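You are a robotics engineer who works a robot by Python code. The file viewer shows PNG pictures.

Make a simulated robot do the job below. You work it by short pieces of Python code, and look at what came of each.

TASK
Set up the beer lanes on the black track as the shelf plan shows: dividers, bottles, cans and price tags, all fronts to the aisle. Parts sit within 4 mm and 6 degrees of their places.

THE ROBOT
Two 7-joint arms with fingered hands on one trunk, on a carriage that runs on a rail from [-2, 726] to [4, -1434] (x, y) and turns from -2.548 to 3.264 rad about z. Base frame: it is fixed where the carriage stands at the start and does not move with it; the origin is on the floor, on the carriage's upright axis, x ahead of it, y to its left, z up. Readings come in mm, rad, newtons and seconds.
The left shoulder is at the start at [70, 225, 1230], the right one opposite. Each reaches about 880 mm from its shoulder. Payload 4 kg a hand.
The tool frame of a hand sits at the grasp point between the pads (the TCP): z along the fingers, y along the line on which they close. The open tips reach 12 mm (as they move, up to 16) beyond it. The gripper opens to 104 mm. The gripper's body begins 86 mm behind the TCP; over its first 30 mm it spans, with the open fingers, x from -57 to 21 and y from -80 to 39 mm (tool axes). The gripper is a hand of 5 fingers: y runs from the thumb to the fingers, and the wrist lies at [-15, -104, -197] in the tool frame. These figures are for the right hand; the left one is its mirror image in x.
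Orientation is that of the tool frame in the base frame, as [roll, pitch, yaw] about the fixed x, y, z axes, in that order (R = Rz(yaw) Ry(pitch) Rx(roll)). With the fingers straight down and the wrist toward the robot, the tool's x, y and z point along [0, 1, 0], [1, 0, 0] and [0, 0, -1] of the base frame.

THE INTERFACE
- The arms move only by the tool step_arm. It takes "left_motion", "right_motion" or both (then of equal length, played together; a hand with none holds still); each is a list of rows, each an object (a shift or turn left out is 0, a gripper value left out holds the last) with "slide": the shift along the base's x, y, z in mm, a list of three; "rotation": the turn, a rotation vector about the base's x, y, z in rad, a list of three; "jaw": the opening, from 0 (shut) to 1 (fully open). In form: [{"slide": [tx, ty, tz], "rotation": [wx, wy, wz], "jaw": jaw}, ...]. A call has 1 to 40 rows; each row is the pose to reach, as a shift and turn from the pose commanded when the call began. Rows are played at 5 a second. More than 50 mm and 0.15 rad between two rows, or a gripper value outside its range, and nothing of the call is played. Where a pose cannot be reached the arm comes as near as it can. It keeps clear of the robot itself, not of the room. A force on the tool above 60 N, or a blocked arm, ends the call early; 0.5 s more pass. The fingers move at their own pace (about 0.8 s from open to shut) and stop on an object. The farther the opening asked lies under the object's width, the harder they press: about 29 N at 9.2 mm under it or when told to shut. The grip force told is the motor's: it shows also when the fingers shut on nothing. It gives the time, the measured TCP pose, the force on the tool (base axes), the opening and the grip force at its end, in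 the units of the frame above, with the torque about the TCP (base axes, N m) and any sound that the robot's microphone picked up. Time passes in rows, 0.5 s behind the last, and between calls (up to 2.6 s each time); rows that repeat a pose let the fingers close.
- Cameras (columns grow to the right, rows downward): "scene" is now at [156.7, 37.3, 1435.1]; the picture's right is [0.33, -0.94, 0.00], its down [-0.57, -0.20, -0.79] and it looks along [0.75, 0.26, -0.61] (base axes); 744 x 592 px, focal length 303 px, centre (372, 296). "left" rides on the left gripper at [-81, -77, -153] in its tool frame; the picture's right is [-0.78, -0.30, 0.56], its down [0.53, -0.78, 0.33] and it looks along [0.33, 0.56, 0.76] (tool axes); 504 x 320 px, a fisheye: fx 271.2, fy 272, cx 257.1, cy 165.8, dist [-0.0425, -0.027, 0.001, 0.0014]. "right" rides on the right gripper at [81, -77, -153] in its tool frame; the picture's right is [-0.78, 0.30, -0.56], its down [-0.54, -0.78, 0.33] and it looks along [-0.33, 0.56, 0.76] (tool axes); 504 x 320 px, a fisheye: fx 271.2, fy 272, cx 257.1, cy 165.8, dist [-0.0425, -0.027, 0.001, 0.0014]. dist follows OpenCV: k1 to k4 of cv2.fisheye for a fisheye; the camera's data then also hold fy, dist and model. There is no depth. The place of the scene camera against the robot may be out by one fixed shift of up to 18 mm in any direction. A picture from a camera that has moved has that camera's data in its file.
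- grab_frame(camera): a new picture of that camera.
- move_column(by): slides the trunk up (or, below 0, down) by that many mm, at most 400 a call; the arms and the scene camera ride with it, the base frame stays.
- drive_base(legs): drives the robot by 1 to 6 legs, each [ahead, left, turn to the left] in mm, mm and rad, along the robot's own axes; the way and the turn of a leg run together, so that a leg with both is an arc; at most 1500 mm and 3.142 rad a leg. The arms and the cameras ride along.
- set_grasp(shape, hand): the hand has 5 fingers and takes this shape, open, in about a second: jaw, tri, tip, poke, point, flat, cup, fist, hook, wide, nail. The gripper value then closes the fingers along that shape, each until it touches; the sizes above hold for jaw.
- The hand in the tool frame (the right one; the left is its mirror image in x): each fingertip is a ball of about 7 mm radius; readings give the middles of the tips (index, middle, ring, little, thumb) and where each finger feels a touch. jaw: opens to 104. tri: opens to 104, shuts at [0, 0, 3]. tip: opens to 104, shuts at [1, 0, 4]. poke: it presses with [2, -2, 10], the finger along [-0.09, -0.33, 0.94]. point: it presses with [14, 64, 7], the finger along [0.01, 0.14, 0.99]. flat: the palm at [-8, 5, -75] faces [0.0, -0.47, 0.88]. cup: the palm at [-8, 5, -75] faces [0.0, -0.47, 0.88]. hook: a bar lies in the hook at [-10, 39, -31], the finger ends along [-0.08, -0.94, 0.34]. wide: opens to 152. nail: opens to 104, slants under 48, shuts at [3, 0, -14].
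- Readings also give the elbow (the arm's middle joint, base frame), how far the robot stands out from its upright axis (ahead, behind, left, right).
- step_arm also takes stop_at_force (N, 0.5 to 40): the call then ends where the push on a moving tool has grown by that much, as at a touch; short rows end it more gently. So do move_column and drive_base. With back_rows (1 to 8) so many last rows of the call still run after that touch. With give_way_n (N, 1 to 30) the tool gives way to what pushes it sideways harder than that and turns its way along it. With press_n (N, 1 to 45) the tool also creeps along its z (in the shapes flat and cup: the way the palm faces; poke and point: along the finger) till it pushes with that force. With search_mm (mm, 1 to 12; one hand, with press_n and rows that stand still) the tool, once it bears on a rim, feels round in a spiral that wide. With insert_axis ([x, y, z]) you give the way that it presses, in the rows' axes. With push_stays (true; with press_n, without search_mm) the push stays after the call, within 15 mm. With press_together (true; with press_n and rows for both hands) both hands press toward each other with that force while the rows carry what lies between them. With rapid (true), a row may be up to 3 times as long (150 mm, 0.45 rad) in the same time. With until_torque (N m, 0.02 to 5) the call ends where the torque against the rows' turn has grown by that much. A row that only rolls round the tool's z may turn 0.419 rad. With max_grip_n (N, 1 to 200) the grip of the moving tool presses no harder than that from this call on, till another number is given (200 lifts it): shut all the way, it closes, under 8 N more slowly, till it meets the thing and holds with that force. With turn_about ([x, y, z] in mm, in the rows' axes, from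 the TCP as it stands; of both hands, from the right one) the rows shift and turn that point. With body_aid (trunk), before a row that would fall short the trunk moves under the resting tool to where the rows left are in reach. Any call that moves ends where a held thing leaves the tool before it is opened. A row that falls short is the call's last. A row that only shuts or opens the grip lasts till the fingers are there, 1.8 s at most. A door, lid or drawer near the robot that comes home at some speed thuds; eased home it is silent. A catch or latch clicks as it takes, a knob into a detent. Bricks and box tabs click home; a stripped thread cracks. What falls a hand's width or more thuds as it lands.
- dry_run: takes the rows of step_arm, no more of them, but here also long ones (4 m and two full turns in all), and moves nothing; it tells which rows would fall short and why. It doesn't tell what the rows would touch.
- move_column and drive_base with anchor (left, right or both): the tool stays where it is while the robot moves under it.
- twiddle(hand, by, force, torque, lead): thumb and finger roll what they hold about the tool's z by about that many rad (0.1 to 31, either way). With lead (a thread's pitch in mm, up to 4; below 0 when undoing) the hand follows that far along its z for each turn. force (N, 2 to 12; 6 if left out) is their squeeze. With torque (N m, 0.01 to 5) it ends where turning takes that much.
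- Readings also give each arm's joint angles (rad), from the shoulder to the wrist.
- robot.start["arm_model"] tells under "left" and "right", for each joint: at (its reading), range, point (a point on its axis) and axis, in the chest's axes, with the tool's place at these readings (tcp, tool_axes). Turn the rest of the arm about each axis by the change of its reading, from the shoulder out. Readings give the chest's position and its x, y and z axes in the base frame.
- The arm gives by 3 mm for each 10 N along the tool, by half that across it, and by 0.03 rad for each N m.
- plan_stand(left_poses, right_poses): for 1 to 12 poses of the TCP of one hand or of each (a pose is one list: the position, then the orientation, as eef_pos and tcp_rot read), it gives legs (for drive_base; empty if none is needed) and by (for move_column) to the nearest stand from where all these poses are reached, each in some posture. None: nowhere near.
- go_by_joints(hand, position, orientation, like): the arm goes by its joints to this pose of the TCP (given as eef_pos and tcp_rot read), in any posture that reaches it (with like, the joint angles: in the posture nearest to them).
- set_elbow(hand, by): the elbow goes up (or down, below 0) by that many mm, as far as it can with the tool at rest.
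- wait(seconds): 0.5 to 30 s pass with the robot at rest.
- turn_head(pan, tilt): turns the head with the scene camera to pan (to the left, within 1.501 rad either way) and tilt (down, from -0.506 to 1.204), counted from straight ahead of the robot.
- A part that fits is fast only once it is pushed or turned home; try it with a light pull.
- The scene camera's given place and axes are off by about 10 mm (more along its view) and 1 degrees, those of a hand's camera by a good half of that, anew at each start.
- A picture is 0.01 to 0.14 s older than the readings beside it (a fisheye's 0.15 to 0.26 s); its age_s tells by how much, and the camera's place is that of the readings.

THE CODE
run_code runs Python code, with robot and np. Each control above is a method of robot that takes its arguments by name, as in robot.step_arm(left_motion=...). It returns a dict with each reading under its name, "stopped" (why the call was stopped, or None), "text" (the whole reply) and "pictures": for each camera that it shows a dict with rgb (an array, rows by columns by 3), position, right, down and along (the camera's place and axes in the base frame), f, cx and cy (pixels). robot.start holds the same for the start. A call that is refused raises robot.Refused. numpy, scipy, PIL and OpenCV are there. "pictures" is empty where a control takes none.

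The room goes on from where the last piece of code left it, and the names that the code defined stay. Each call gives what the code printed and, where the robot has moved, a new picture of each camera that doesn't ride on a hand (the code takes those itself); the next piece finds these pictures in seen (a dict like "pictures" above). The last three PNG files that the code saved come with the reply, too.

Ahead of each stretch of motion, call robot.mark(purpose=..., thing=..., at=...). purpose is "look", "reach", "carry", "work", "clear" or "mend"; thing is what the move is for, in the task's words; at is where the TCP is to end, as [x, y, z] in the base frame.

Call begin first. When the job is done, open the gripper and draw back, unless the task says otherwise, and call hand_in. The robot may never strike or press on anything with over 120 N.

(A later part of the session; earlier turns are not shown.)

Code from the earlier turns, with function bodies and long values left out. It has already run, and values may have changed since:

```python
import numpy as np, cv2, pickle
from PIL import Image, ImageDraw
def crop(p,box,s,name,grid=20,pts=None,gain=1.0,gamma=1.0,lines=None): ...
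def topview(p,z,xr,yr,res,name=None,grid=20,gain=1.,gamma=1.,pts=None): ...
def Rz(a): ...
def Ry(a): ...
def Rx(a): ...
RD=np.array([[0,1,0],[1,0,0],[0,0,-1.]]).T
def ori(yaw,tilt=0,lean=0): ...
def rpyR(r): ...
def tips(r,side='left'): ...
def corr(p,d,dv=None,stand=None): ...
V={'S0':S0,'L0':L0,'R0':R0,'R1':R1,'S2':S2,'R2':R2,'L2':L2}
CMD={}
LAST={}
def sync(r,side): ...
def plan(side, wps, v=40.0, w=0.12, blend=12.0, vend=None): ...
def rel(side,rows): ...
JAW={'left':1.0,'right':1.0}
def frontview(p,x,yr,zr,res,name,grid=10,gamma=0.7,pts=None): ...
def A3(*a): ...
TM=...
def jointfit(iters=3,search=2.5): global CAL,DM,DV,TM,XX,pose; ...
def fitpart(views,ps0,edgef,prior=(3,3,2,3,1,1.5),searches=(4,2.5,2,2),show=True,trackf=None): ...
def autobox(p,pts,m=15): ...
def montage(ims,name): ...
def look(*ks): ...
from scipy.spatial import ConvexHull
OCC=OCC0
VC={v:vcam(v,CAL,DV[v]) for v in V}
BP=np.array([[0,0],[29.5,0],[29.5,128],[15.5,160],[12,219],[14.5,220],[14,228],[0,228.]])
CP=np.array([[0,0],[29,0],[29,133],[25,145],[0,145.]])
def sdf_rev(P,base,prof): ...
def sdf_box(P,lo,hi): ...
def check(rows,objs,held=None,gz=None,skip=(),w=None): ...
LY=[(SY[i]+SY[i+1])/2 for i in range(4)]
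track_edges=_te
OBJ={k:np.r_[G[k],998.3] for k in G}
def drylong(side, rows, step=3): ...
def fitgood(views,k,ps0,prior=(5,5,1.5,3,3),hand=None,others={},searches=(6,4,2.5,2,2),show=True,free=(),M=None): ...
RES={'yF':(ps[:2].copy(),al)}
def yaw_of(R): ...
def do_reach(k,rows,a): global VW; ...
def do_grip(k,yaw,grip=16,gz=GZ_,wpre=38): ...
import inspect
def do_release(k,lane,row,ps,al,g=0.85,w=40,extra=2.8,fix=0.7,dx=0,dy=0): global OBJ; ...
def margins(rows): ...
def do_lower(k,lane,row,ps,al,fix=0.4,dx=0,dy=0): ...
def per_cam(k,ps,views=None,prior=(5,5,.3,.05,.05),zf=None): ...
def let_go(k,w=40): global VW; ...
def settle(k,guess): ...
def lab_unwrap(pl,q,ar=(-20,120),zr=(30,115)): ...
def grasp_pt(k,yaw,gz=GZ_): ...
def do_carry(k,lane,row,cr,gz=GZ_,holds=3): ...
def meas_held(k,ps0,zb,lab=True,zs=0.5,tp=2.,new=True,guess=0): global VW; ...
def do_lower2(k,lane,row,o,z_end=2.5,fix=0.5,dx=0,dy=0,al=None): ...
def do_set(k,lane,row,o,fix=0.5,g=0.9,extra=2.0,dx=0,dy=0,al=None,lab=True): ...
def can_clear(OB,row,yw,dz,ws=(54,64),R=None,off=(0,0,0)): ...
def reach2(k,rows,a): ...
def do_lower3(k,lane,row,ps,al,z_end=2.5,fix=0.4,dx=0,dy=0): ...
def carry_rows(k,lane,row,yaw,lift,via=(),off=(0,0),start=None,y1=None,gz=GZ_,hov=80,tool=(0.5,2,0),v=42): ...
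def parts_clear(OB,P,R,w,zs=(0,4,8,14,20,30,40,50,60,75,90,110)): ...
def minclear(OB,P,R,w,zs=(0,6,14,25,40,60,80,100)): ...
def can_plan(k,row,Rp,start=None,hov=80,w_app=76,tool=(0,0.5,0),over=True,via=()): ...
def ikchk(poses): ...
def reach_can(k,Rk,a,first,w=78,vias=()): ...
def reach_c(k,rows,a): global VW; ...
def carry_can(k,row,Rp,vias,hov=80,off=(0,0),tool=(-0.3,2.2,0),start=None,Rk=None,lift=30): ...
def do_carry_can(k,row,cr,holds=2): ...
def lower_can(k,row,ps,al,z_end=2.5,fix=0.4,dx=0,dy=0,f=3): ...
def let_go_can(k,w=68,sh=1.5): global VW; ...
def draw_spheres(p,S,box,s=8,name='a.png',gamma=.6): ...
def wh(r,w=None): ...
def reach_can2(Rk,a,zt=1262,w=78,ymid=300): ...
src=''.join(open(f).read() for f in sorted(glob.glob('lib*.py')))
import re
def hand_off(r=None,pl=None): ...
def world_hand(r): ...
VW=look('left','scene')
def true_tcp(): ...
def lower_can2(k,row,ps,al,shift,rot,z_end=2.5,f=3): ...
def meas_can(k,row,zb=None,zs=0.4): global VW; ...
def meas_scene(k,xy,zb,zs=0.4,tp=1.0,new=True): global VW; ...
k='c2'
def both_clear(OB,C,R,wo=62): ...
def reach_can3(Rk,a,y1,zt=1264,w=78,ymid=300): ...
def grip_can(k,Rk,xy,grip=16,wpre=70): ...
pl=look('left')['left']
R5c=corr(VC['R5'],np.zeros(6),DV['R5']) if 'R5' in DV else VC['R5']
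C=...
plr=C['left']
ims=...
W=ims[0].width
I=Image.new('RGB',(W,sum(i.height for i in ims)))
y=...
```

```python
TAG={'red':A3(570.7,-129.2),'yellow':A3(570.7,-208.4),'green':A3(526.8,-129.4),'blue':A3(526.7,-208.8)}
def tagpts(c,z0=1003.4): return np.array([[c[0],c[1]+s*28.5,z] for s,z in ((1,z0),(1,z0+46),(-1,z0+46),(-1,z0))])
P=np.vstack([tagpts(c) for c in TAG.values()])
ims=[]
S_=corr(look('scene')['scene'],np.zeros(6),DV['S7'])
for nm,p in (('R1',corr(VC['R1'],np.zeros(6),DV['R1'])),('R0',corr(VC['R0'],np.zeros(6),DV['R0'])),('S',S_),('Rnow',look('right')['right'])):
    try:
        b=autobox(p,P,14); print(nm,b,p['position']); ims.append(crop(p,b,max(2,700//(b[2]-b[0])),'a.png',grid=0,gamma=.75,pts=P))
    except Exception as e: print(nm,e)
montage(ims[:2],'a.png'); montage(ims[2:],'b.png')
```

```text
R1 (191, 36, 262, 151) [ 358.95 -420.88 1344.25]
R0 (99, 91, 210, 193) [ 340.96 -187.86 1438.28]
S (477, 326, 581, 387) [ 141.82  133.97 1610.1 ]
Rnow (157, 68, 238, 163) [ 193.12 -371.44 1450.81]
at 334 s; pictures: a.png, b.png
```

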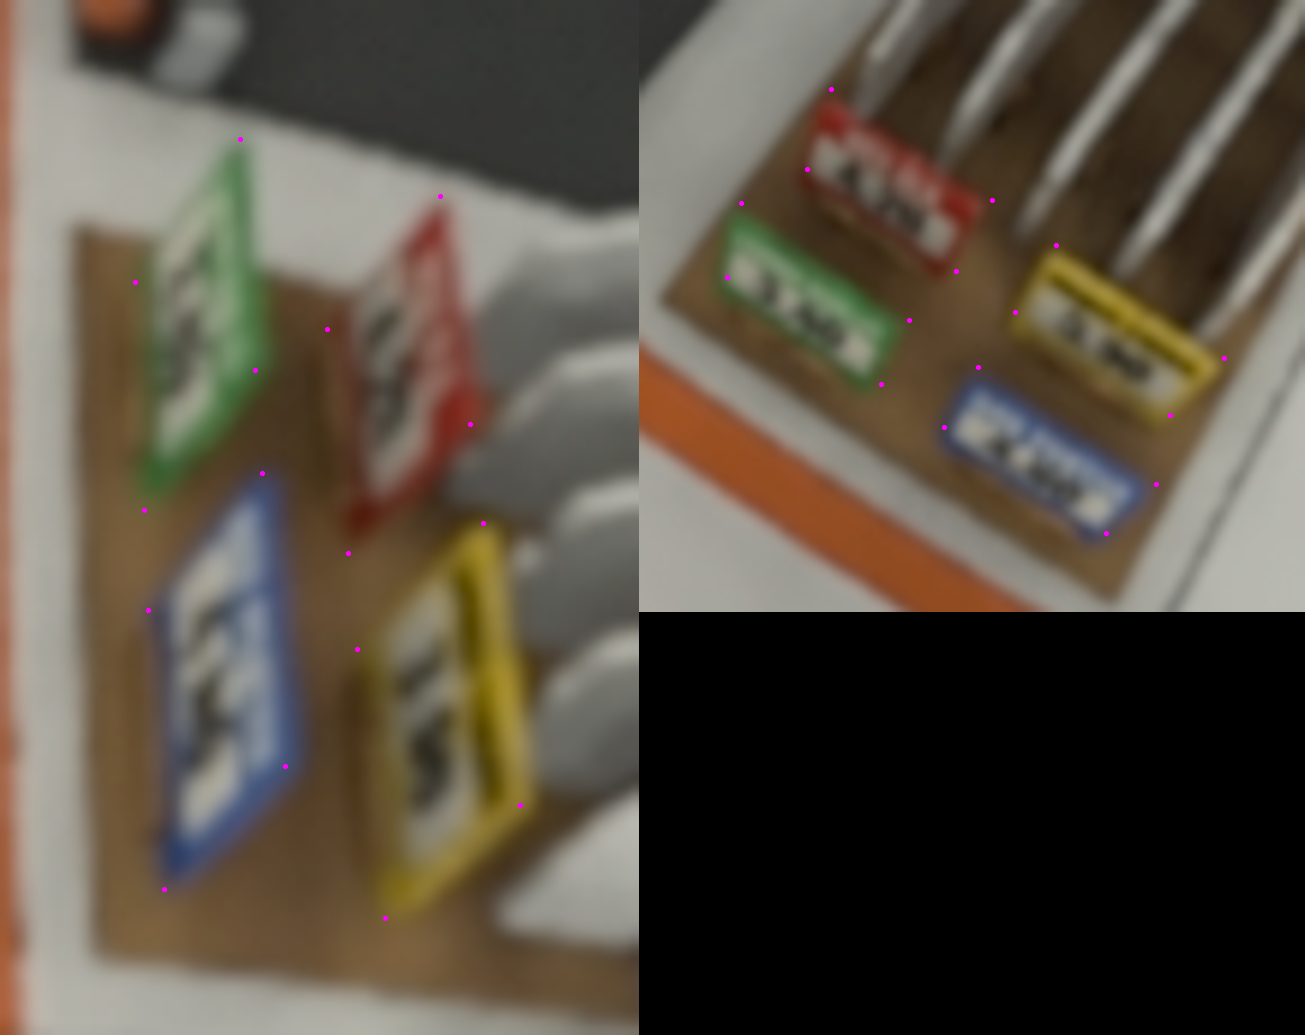

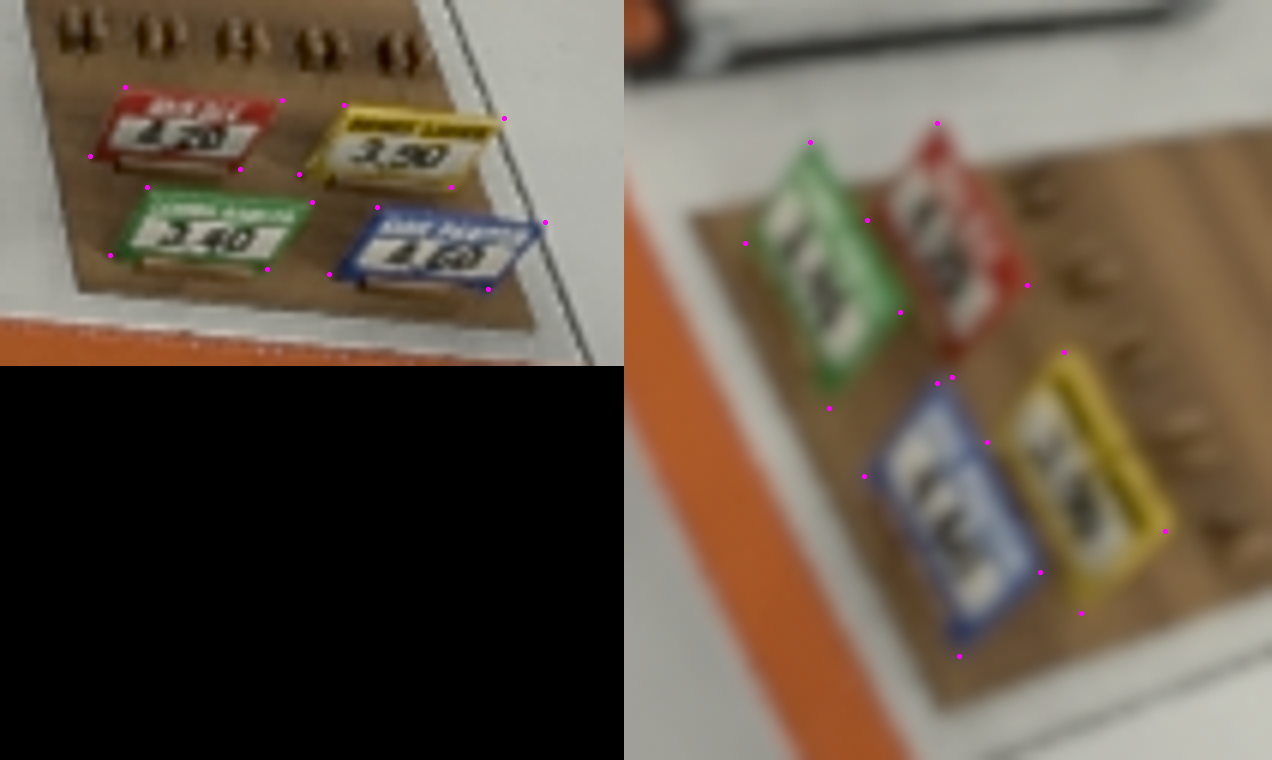

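```python
def tip_spheres(w=3,side='right'):
    h=w/2; ch=[[(0,h+7,4,7.5),(-2,h+14,-11,8.5),(-5,h*.6+24.5,-34,9.5),(-10,30,-80,12)],
      [(10,-4,-35,9),(10,23,-32,10),(10,30,-80,12)],
      [(26,-4,-35,9),(26,20,-33,10),(29,27,-78,12)],[(38,-5,-45,9),(40,15,-42,10),(46,20,-80,12)],
      [(0,-h-7,3,8),(0,-h*.75-21,-19,11),(-4,-h*.5-32,-47,13),(-8,-h*.3-32,-70,16),(-5,-32,-93,17)],
      [(-5,20,-88,18),(-5,-50,-125,18)],[(16,20,-88,18),(16,-50,-125,18)],[(39,15,-88,18),(36,-50,-125,18)],
      [(15,-62,-140,34),(15,-85,-170,32),(15,-104,-197,48)],[(-88,-88,-167,30),(-30,-85,-165,18)]]
    S=[];N=[]
    for c,n in zip(ch,'idx mid ring lit thumb palm palm palm wrist cam'.split()):
        c=np.array(c,float)
        for a,b in zip(c[:-1],c[1:]): S+=list(np.linspace(a,b,6)); N+=[n]*6
    S=np.array(S)
    if side=='right': S[:,0]*=-1
    return S,np.array(N)
def oriT(lean,t=0,yaw=0): return Rz(yaw)@RD@Rx(lean)@Ry(t)
DIVP=np.vstack(OCC); print(OCC[0].round(1))
def sdf_div(X):
    d=np.full(len(X),1e9)
    for S in OCC:
        Eq=ConvexHull(S).equations; d=np.minimum(d,(X@Eq[:,:3].T+Eq[:,3]).max(1))
    return d
def tag_clear(P,R,w=3,zs=(0,6,14,30),side='right'):
    S,N=tip_spheres(w,side); out={}
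    for z in zs:
        X=P+[0,0,z]+S[:,:3]@R.T
        ds={q:sdf_rev(X,b,CP if q[0]=='c' else BP)-S[:,3] for q,b in OBJ.items() if b[0]<600}; ds['div']=sdf_div(X)-S[:,3]; ds['wall']=sdf_box(X,(526,-40,990),(542,265,1022.5))-S[:,3]
        for q,d in ds.items():
            for n in set(N):
                m=N==n; i=np.argmin(d[m])
                if d[m][i]<out.get(n,(1e9,))[0]: out[str(n)]=(round(float(d[m][i]),1),q,int(S[m][i,2]))
    return dict(sorted(out.items(),key=lambda t:t[1][0])[:3])
for lane in (1,2):
  for lean in (-10,-14,-18):
    for off,t in ((0,0),(-10,10),(-18,0),(-18,10),(-18,20),(15,-10),(18,-20)):
        print(lane,lean,off,t,tag_clear(A3(517.7,LY[lane]+off,1040),oriT(lean,t)))
```

```text
[[ 529.5  249.4 1002.7]
 [ 529.5  249.4 1045.9]
 [ 552.   249.5 1068.4]
 [ 721.2  249.8 1068.4]
 [ 743.7  249.8 1045.9]
 [ 743.7  249.8 1002.7]
 [ 529.5  253.4 1002.7]
 [ 529.5  253.4 1045.9]
 [ 552.   253.5 1068.4]
 [ 721.2  253.8 1068.4]
 [ 743.7  253.8 1045.9]
 [ 743.7  253.8 1002.7]]
1 -10 0 0 {'idx': (-1.0, 'c2', -34), 'mid': (1.0, 'c2', -80), 'palm': (5.1, 'c2', -88)}
1 -10 -10 10 {'idx': (0.5, 'c2', -34), 'ring': (3.3, 'yM', -78), 'mid': (5.4, 'div', -32)}
1 -10 -18 0 {'idx': (0.5, 'c2', -80), 'palm': (6.6, 'c2', -88), 'ring': (6.7, 'yM', -78)}
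1 -10 -18 10 {'ring': (0.6, 'yM', -78), 'idx': (3.5, 'c2', -34), 'mid': (5.4, 'div', -32)}
1 -10 -18 20 {'ring': (-2.4, 'yM', -78), 'mid': (-0.5, 'yM', -80), 'palm': (1.6, 'yM', -88)}
1 -10 15 -10 {'mid': (1.7, 'c2', -32), 'idx': (2.2, 'div', -20), 'ring': (2.9, 'c2', -78)}
1 -10 18 -20 {'idx': (-1.7, 'div', -15), 'ring': (4.8, 'c2', -33), 'mid': (4.9, 'c2', -32)}
1 -14 0 0 {'idx': (1.6, 'c2', -34), 'mid': (4.0, 'c2', -32), 'palm': (11.4, 'c2', -88)}
1 -14 -10 10 {'idx': (3.1, 'c2', -34), 'mid': (7.8, 'div', -32), 'ring': (7.9, 'div', -33)}
1 -14 -18 0 {'idx': (3.6, 'c2', -34), 'mid': (9.8, 'div', -32), 'thumb': (11.3, 'div', 3)}
1 -14 -18 10 {'idx': (5.5, 'div', -24), 'ring': (5.7, 'yM', -78), 'mid': (7.9, 'div', -32)}
1 -14 -18 20 {'ring': (2.2, 'yM', -69), 'idx': (2.4, 'div', -20), 'mid': (4.5, 'yM', -80)}
1 -14 15 -10 {'idx': (2.2, 'div', -20), 'mid': (4.3, 'c2', -32), 'ring': (7.2, 'c2', -33)}
1 -14 18 -20 {'idx': (-1.7, 'div', -15), 'mid': (7.2, 'c2', -32), 'ring': (7.8, 'c2', -33)}
1 -18 0 0 {'idx': (4.4, 'c2', -34), 'mid': (6.5, 'c2', -32), 'thumb': (11.6, 'wall', 3)}
1 -18 -10 10 {'idx': (5.8, 'c2', -34), 'ring': (10.0, 'div', -33), 'mid': (10.3, 'div', -32)}
1 -18 -18 0 {'idx': (6.2, 'c2', -34), 'thumb': (10.9, 'div', 3), 'mid': (12.2, 'div', -32)}
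1 -18 -18 10 {'idx': (5.9, 'div', -20), 'ring': (9.9, 'yM', -42), 'mid': (10.3, 'div', -32)}
1 -18 -18 20 {'idx': (3.5, 'div', -15), 'ring': (5.8, 'yM', -51), 'mid': (7.5, 'div', -32)}
1 -18 15 -10 {'idx': (3.7, 'div', -20), 'mid': (6.9, 'c2', -32), 'ring': (10.0, 'c2', -33)}
1 -18 18 -20 {'idx': (-0.2, 'div', -15), 'mid': (9.7, 'c2', -32), 'ring': (10.8, 'c2', -33)}
2 -10 0 0 {'idx': (-2.9, 'yM', -34), 'mid': (-1.5, 'yM', -80), 'palm': (3.2, 'yM', -88)}
2 -10 -10 10 {'idx': (-2.1, 'yM', -34), 'ring': (3.3, 'bF', -78), 'mid': (4.9, 'yM', -32)}
2 -10 -18 0 {'idx': (-1.9, 'yM', -80), 'palm': (4.1, 'yM', -88), 'mid': (5.8, 'yM', -80)}
2 -10 -18 10 {'idx': (0.8, 'yM', -34), 'ring': (1.2, 'bF', -78), 'mid': (5.4, 'div', -32)}
2 -10 -18 20 {'ring': (-0.8, 'bF', -78), 'mid': (-0.3, 'bF', -80), 'idx': (2.3, 'div', -20)}
2 -10 15 -10 {'mid': (0.2, 'yM', -32), 'ring': (0.8, 'yM', -78), 'idx': (2.2, 'div', -20)}
2 -10 18 -20 {'idx': (-1.7, 'div', -15), 'ring': (2.9, 'yM', -33), 'mid': (3.7, 'yM', -32)}
2 -14 0 0 {'idx': (-0.2, 'yM', -34), 'mid': (1.6, 'yM', -32), 'palm': (9.4, 'yM', -88)}
2 -14 -10 10 {'idx': (0.6, 'yM', -34), 'mid': (6.9, 'yM', -32), 'ring': (7.9, 'div', -33)}
2 -14 -18 0 {'idx': (1.0, 'yM', -34), 'mid': (8.7, 'yM', -32), 'palm': (10.3, 'yM', -88)}
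2 -14 -18 10 {'idx': (3.3, 'yM', -34), 'ring': (6.4, 'bF', -78), 'mid': (7.9, 'div', -32)}
2 -14 -18 20 {'idx': (2.4, 'div', -20), 'ring': (3.4, 'bF', -60), 'mid': (4.8, 'bF', -80)}
2 -14 15 -10 {'idx': (2.2, 'div', -20), 'mid': (2.7, 'yM', -32), 'ring': (4.9, 'yM', -33)}
2 -14 18 -20 {'idx': (-1.7, 'div', -15), 'ring': (5.9, 'yM', -33), 'mid': (6.0, 'yM', -32)}
2 -18 0 0 {'idx': (2.5, 'yM', -34), 'mid': (4.1, 'yM', -32), 'thumb': (11.6, 'wall', 3)}
2 -18 -10 10 {'idx': (3.3, 'yM', -34), 'mid': (9.0, 'yM', -32), 'ring': (10.0, 'div', -33)}
2 -18 -18 0 {'idx': (3.7, 'yM', -34), 'thumb': (10.9, 'div', 3), 'mid': (10.9, 'yM', -32)}
2 -18 -18 10 {'idx': (5.8, 'yM', -34), 'ring': (9.8, 'bF', -33), 'mid': (10.3, 'div', -32)}
2 -18 -18 20 {'idx': (3.5, 'div', -15), 'ring': (6.4, 'bF', -42), 'mid': (7.5, 'div', -32)}
2 -18 15 -10 {'idx': (3.7, 'div', -20), 'mid': (5.2, 'yM', -32), 'ring': (7.8, 'yM', -33)}
2 -18 18 -20 {'idx': (-0.2, 'div', -15), 'mid': (8.4, 'yM', -32), 'ring': (8.9, 'yM', -33)}
at 334 s; pictures: none, as the robot has not moved
```

```python
r=LAST['r']; print(r['time'],r['right_eef_pos'],r['right_tcp_rot'],r['right_joint angles'],r['right_width'],r['right_elbow'],r['left_eef_pos'],CMD['left'][0],JAW)
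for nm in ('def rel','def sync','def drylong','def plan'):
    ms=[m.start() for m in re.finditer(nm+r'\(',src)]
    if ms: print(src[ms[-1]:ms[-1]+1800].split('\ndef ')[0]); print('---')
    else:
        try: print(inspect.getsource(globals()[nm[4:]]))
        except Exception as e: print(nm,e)
print(yaw_of(rpyR(r['right_tcp_rot'])),rpyR(r['right_tcp_rot']))
```

```text
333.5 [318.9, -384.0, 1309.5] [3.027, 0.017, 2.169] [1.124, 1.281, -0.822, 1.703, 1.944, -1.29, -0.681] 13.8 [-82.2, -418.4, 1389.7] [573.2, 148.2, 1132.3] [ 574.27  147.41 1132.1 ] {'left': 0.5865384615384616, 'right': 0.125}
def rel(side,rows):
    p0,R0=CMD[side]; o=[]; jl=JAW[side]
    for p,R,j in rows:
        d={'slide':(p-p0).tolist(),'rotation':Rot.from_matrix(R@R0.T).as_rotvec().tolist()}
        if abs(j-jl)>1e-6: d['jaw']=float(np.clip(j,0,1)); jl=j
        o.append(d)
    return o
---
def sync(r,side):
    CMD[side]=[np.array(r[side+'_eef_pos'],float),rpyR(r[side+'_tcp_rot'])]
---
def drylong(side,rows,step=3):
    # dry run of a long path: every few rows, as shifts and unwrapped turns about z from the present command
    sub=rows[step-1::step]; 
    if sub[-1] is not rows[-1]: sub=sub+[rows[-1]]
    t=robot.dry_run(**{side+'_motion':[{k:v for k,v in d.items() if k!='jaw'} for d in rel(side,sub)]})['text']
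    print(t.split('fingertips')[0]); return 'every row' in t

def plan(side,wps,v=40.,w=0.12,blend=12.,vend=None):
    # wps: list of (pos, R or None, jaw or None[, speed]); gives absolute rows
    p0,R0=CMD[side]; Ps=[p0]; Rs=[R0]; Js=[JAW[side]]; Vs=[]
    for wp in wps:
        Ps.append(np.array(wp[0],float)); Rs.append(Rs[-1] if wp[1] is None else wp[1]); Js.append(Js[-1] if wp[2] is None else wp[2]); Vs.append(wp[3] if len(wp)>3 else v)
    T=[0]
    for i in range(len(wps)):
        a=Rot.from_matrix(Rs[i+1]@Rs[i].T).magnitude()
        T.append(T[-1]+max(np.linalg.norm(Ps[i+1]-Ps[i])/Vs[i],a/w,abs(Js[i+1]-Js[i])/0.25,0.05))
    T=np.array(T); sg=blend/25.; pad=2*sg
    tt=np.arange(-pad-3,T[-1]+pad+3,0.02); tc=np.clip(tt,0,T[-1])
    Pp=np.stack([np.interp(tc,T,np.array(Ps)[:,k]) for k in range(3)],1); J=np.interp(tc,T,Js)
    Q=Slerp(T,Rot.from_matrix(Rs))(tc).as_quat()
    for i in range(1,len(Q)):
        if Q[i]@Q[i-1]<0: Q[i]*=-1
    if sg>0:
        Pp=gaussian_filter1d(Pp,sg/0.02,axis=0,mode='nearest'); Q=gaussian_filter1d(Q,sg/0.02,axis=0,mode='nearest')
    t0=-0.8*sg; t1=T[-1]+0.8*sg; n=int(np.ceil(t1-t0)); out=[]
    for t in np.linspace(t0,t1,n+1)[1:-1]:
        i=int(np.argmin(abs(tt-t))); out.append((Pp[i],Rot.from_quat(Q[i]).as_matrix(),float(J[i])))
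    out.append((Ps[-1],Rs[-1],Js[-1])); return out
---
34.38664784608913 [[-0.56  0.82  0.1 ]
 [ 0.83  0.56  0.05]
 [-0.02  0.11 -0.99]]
at 334 s; pictures: none, as the robot has not moved
```

```python
sync(LAST['r'],'right')
LEAN,TT,OFFY=-15,10,-18
RT=oriT(LEAN,TT)
p_,R_=CMD['left']; d_=R_[:,1]*0.7; d_[2]=0; RL=ori(-75)
lrows=plan('left',[(p_+d_+[0,0,2],None,None,3),(p_+d_+[0,0,20],None,None,10),(p_+d_+[0,0,118],None,None,28),(A3(580,175,1264),None,None,30),(A3(600,320,1258),ori(-68),None,44),(A3(615,378,1150),RL,None,36),(A3(615,378,1135),None,None,12)],blend=9)
print(len(lrows),check(lrows[:3],OBJ)[0],check(lrows[3:8],OBJ)[0],check(lrows[8:],OBJ)[0],drylong('left',lrows,2))
def pinch_pt(c,top=1049.4): return A3(c[0],c[1]+OFFY,top-6.5)
a=pinch_pt(TAG['green']); JAW['right']=1.0
rrows=plan('right',[(a+[-25,-22,75],RT,26/104,26),(a+[-2,-1,38],None,None,16),(a+[0,0,30],None,None,7)],blend=12)
print(len(rrows),drylong('right',rrows+[(a,RT,.2)],2))
for q in rrows: print(q[0],round(q[2]*104))
for lane in range(4):
    print(robot.dry_run(right_motion=[{k_:v for k_,v in d.items() if k_!='jaw'} for d in rel('right',[(a+[0,0,30],RT,0),(A3(505,LY[lane]+OFFY,1090),RT,0),(A3(517.7,LY[lane]+OFFY,1038),RT,0)])])['text'].split('fingertips')[0])
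```

```text
every row is in reach
left 
16 (np.float64(-1.3), 'c2', 0.6666666666666666) (np.float64(12.4), 'yM', 0.0) (np.float64(20.1), 'rB', 0.3333333333333333) True
every row is in reach
right 
19 True
[ 327.11 -374.36 1300.9 ] 101
[ 340.1  -359.12 1287.29] 95
[ 353.49 -343.41 1273.26] 89
[ 366.61 -328.02 1259.52] 84
[ 380.   -312.31 1245.5 ] 78
[ 393.11 -296.93 1231.76] 72
[ 406.5  -281.22 1217.73] 67
[ 419.89 -265.5  1203.7 ] 61
[ 433.01 -250.12 1189.97] 55
[ 446.4  -234.41 1175.94] 50
[ 459.51 -219.02 1162.2 ] 44
[ 472.9  -203.31 1148.17] 38
[ 486.28 -187.61 1134.15] 33
[ 498.66 -173.32 1120.69] 27
[ 507.73 -164.02 1108.27] 26
[ 514.95 -157.4  1096.75] 26
[ 521.85 -151.14 1085.37] 26
[ 525.68 -148.03 1076.99] 26
[ 526.8 -147.4 1072.9] 26
every row is in reach
right 
every row is in reach
right 
every row is in reach
right 
every row is in reach
right
at 334 s; pictures: scene
```

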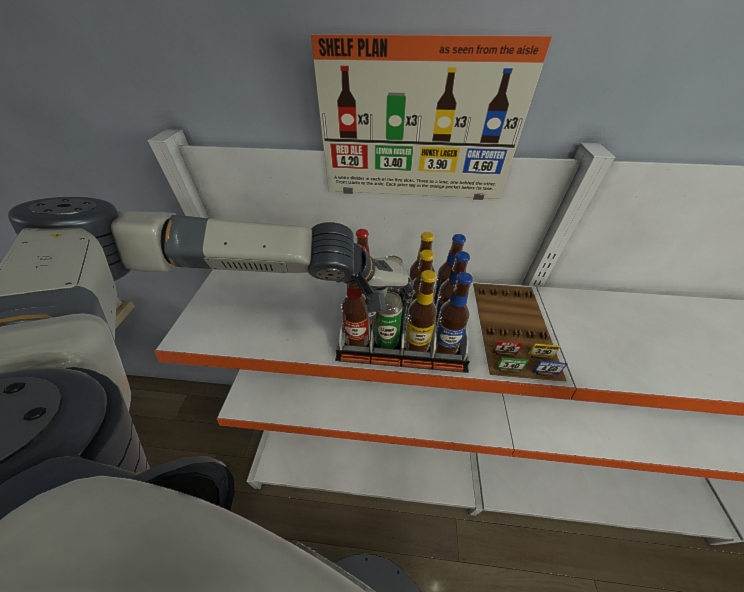

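```python
robot.mark(purpose='reach',thing='Lemon Radler price tag',at=a.tolist())
r=robot.set_grasp(shape='tip',hand='right'); LAST['r']=r
print(r['right_width'],r['right_fingertips'],r['right_eef_pos'])
print(r['left_width'],r['left_fingertips'],r.get('left_touch'),r['left_eef_pos'])
o=meas_scene('c2',A3(574,147),1002.9,zs=0.1,tp=0.05)
print(fitgood({'left':VW['left']},'c2',np.r_[573,146.5,1002.9,0,0],prior=(3,3,.1,.05,.05),hand=world_hand(LAST['r']),others=OBJ,searches=(2.5,2,2)),true_tcp())
```

```text
98.3 [[0.9, 57.5, 2.9], [-9.1, -3.2, -44.9], [-24.2, -7.9, -55.3], [-35.8, -8.2, -61.6], [0.3, -59.0, 1.4]] [318.9, -384.0, 1309.7]
61.9 [[-9.9, 37.4, 4.2], [9.3, 38.9, 3.7], [24.9, -6.5, -56.3], [36.4, -8.1, -62.2], [-0.3, -39.4, 2.4]] None [573.3, 148.2, 1132.4]
   scene body 0.1(16) base 0.1(5) g1 0.2(12) top 0.7(6)
fit c2 [ 575.52  146.92 1002.9    -0.      0.  ] +- [0.39 0.24 0.1  0.05 0.05] {}
top [ 575.52  146.93 1147.9 ]
label c2 -1.0 +- 0.5 {'hw': 45.5, 'hc': 73.2, 'tw': 33.9} rms 22.9 px 339 cam az 2
   left body 1.1(22) base 0.4(8) g1 0.7(12) top 1.7(6)
fit c2 [ 574.33  147.7  1002.94   -0.      0.03] +- [0.24 0.19 0.1  0.05 0.05] {}
[ 574.33  147.7  1002.94   -0.      0.03] [ 571.92  148.92 1131.12]
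at 335 s; pictures: scene, a.png
```

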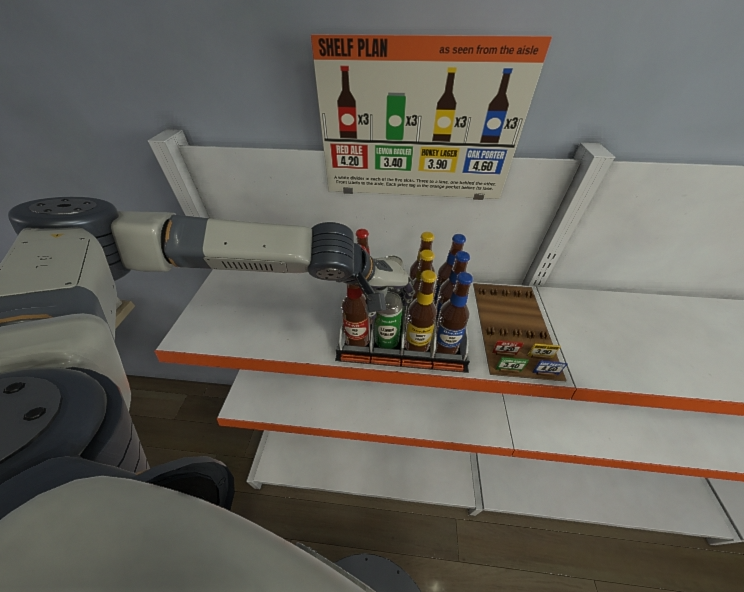

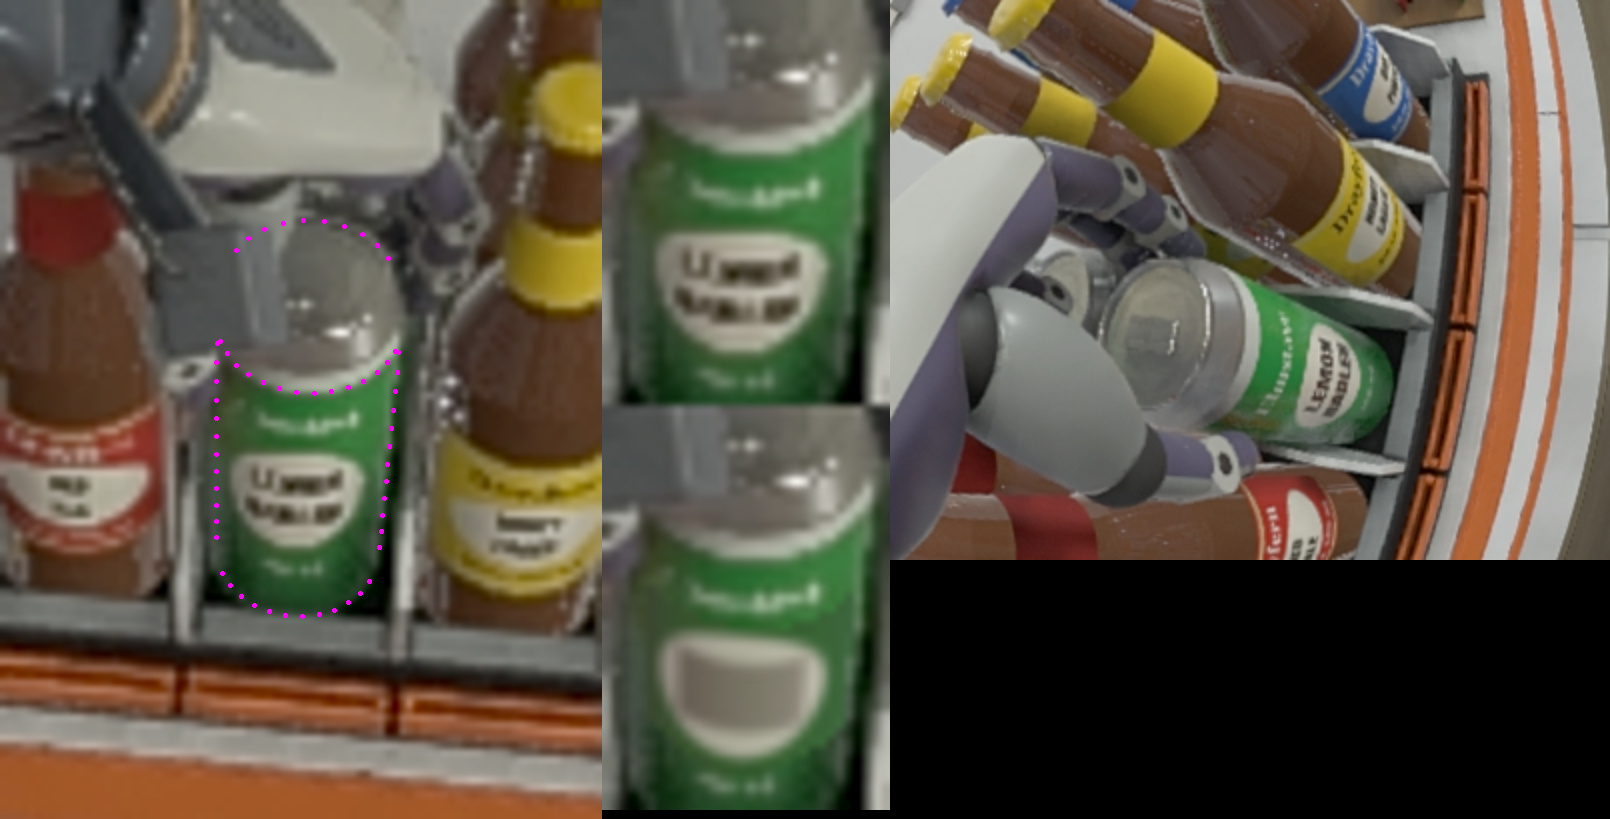

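```python
OBJ['c2']=A3(575.0,147.2,1002.9)
def play2(lrows,rrows,**kw):
    n=max(len(lrows),len(rrows)); lrows=lrows+[lrows[-1]]*(n-len(lrows)); rrows=rrows+[rrows[-1]]*(n-len(rrows))
    r=robot.step_arm(left_motion=rel('left',lrows),right_motion=rel('right',rrows),**kw); LAST['r']=r
    for s,rows in (('left',lrows),('right',rrows)):
        JAW[s]=rows[-1][2]
        if r['stopped']: sync(r,s)
        else: CMD[s]=[rows[-1][0].copy(),rows[-1][1].copy()]
        print(s,r['stopped'],r[s+'_eef_pos'],np.array(r[s+'_eef_pos'])-rows[-1][0],r[s+'_width'],r[s+'_contact_force'],r[s+'_elbow'])
    print({k_:v for k_,v in r.items() if k_ not in robot.start and k_!='pictures'})
    return r
idle=[(CMD['right'][0].copy(),CMD['right'][1].copy(),1.0)]*2
r=play2(lrows,idle+rrows+[rrows[-1]]); print(r['right_fingertips'],r['right_joint angles'],r['chest position'])
VW=look('right','left','scene'); VW['scene']=corr(VW['scene'],np.zeros(6),DV['S7'])
P=np.vstack([tagpts(c) for c in TAG.values()])
crop(VW['right'],(100,90,360,320),4,'a.png',grid=0,gamma=.75,pts=np.r_[P,tips(r,'right')])
crop(VW['left'],(0,0,504,320),3,'b.png',grid=0,gamma=.75,pts=np.array([[517.7,y,1012] for y in LY]))
```

```text
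left None [614.8, 379.3, 1132.7] [-0.2  1.3 -2.3] 61.8 [-0.3, 0.2, -0.1] [325.1, 618.2, 1417.7]
right None [526.3, -147.3, 1073.3] [-0.5  0.1  0.4] 25.4 [-0.7, 0.3, 0.1] [85.3, -330.5, 1226.1]
{"left joints allow a turn about the tool's z of": [2.443, -3.316], "right joints allow a turn about the tool's z of": [1.92, -0.349]}
[[-0.3, 20.4, 4.6], [-9.3, -3.2, -46.9], [-24.2, -7.9, -55.3], [-35.8, -8.2, -61.6], [-1.5, -22.0, 2.1]] [0.799, 0.579, -1.098, 1.691, 0.586, -0.764, 0.665] [0.3, 151.1, 1424.7]
at 342 s; pictures: scene, a.png, b.png
```

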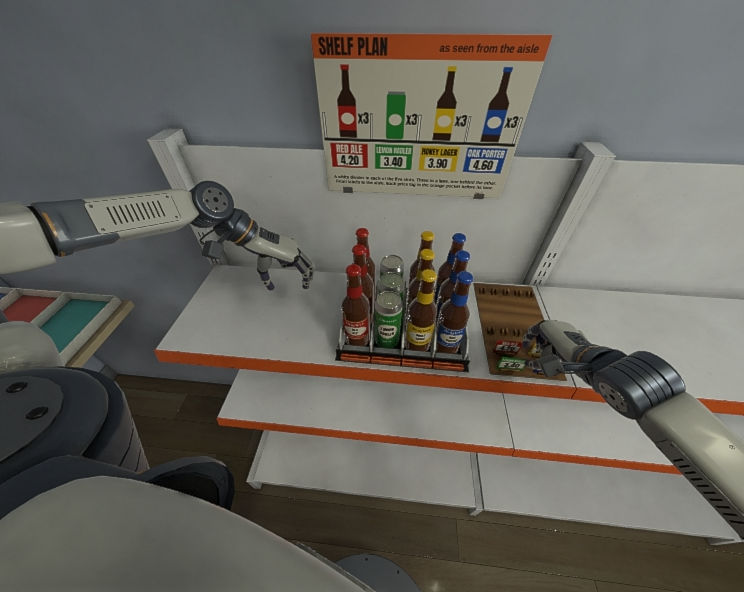

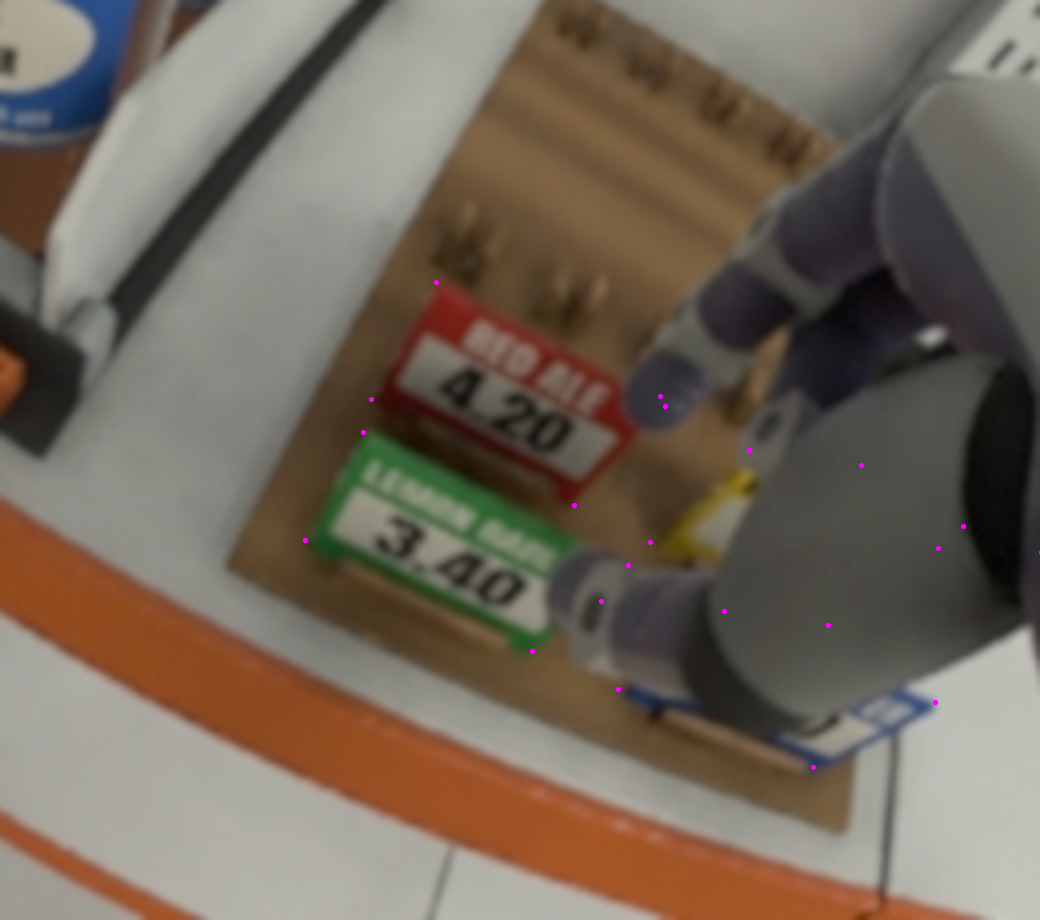

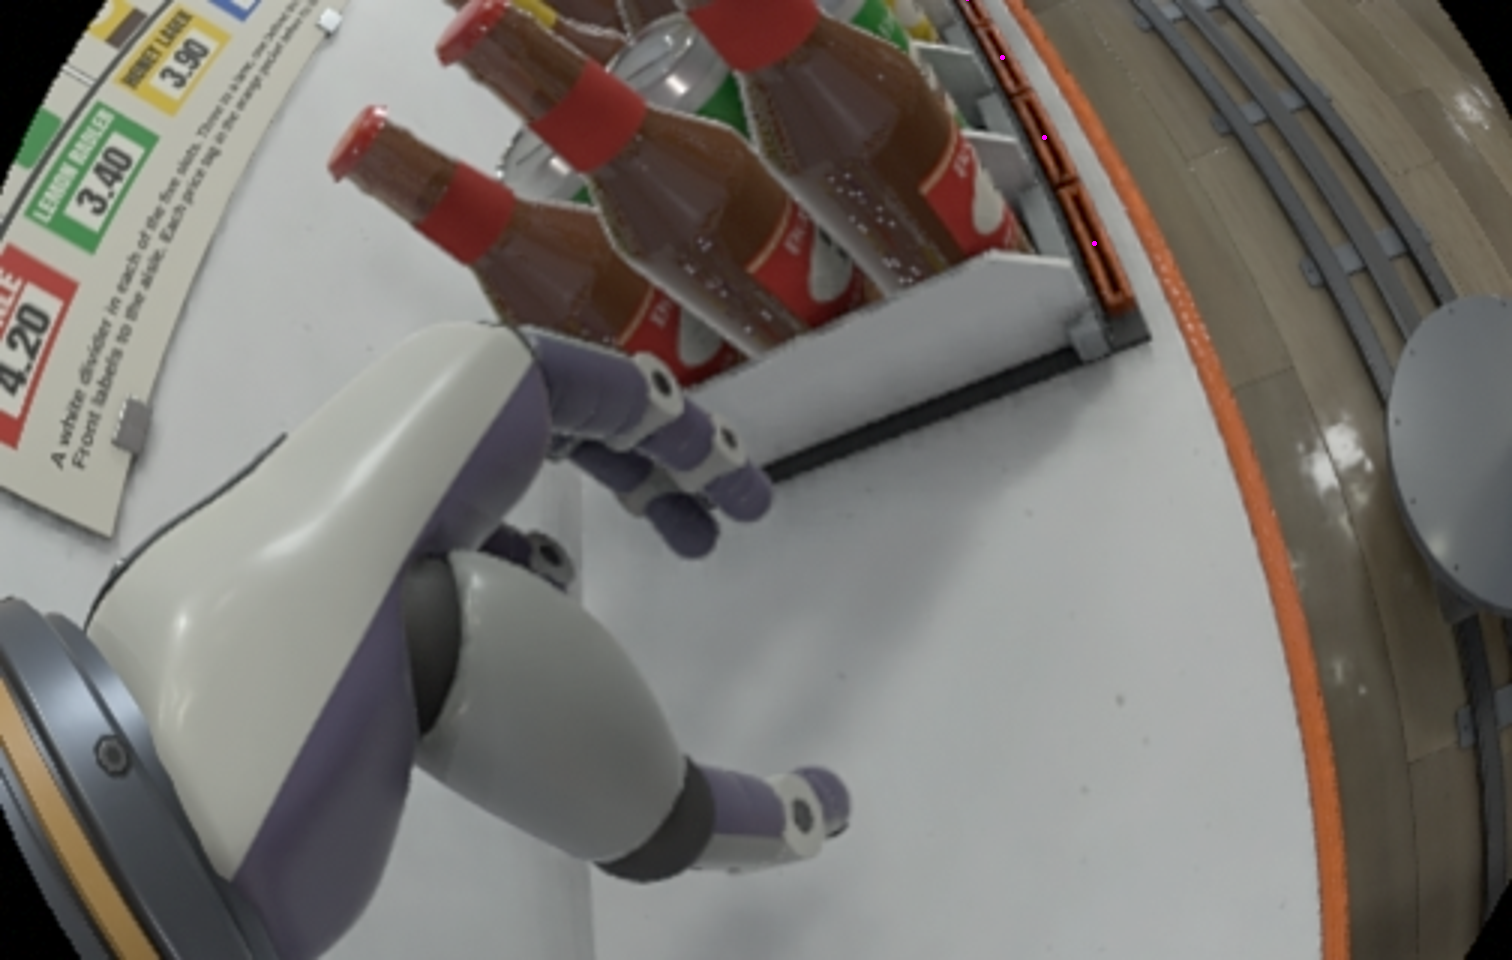

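```python
pr=VW['right']
ims=[frontview(pr,525.5,(-170,-90),(995,1058),0.125,'a.png',grid=10),frontview(pr,569.4,(-170,-90),(995,1058),0.125,'a.png',grid=10),frontview(S_,525.5,(-170,-90),(995,1058),0.125,'a.png',grid=10)]
montage(ims,'a.png')
ims=[frontview(S_,569.4,(-170,-90),(995,1058),0.125,'b.png',grid=10),frontview(S_,525.5,(-250,-170),(995,1058),0.125,'b.png',grid=10),frontview(S_,569.4,(-250,-170),(995,1058),0.125,'b.png',grid=10)]
montage(ims,'b.png')
Rm=rpyR(r['right_tcp_rot']); print(Rm.T@(pr['position']-r['right_eef_pos']))
```

```text
[  79.21  -80.11 -154.34]
at 342 s; pictures: a.png, b.png
```

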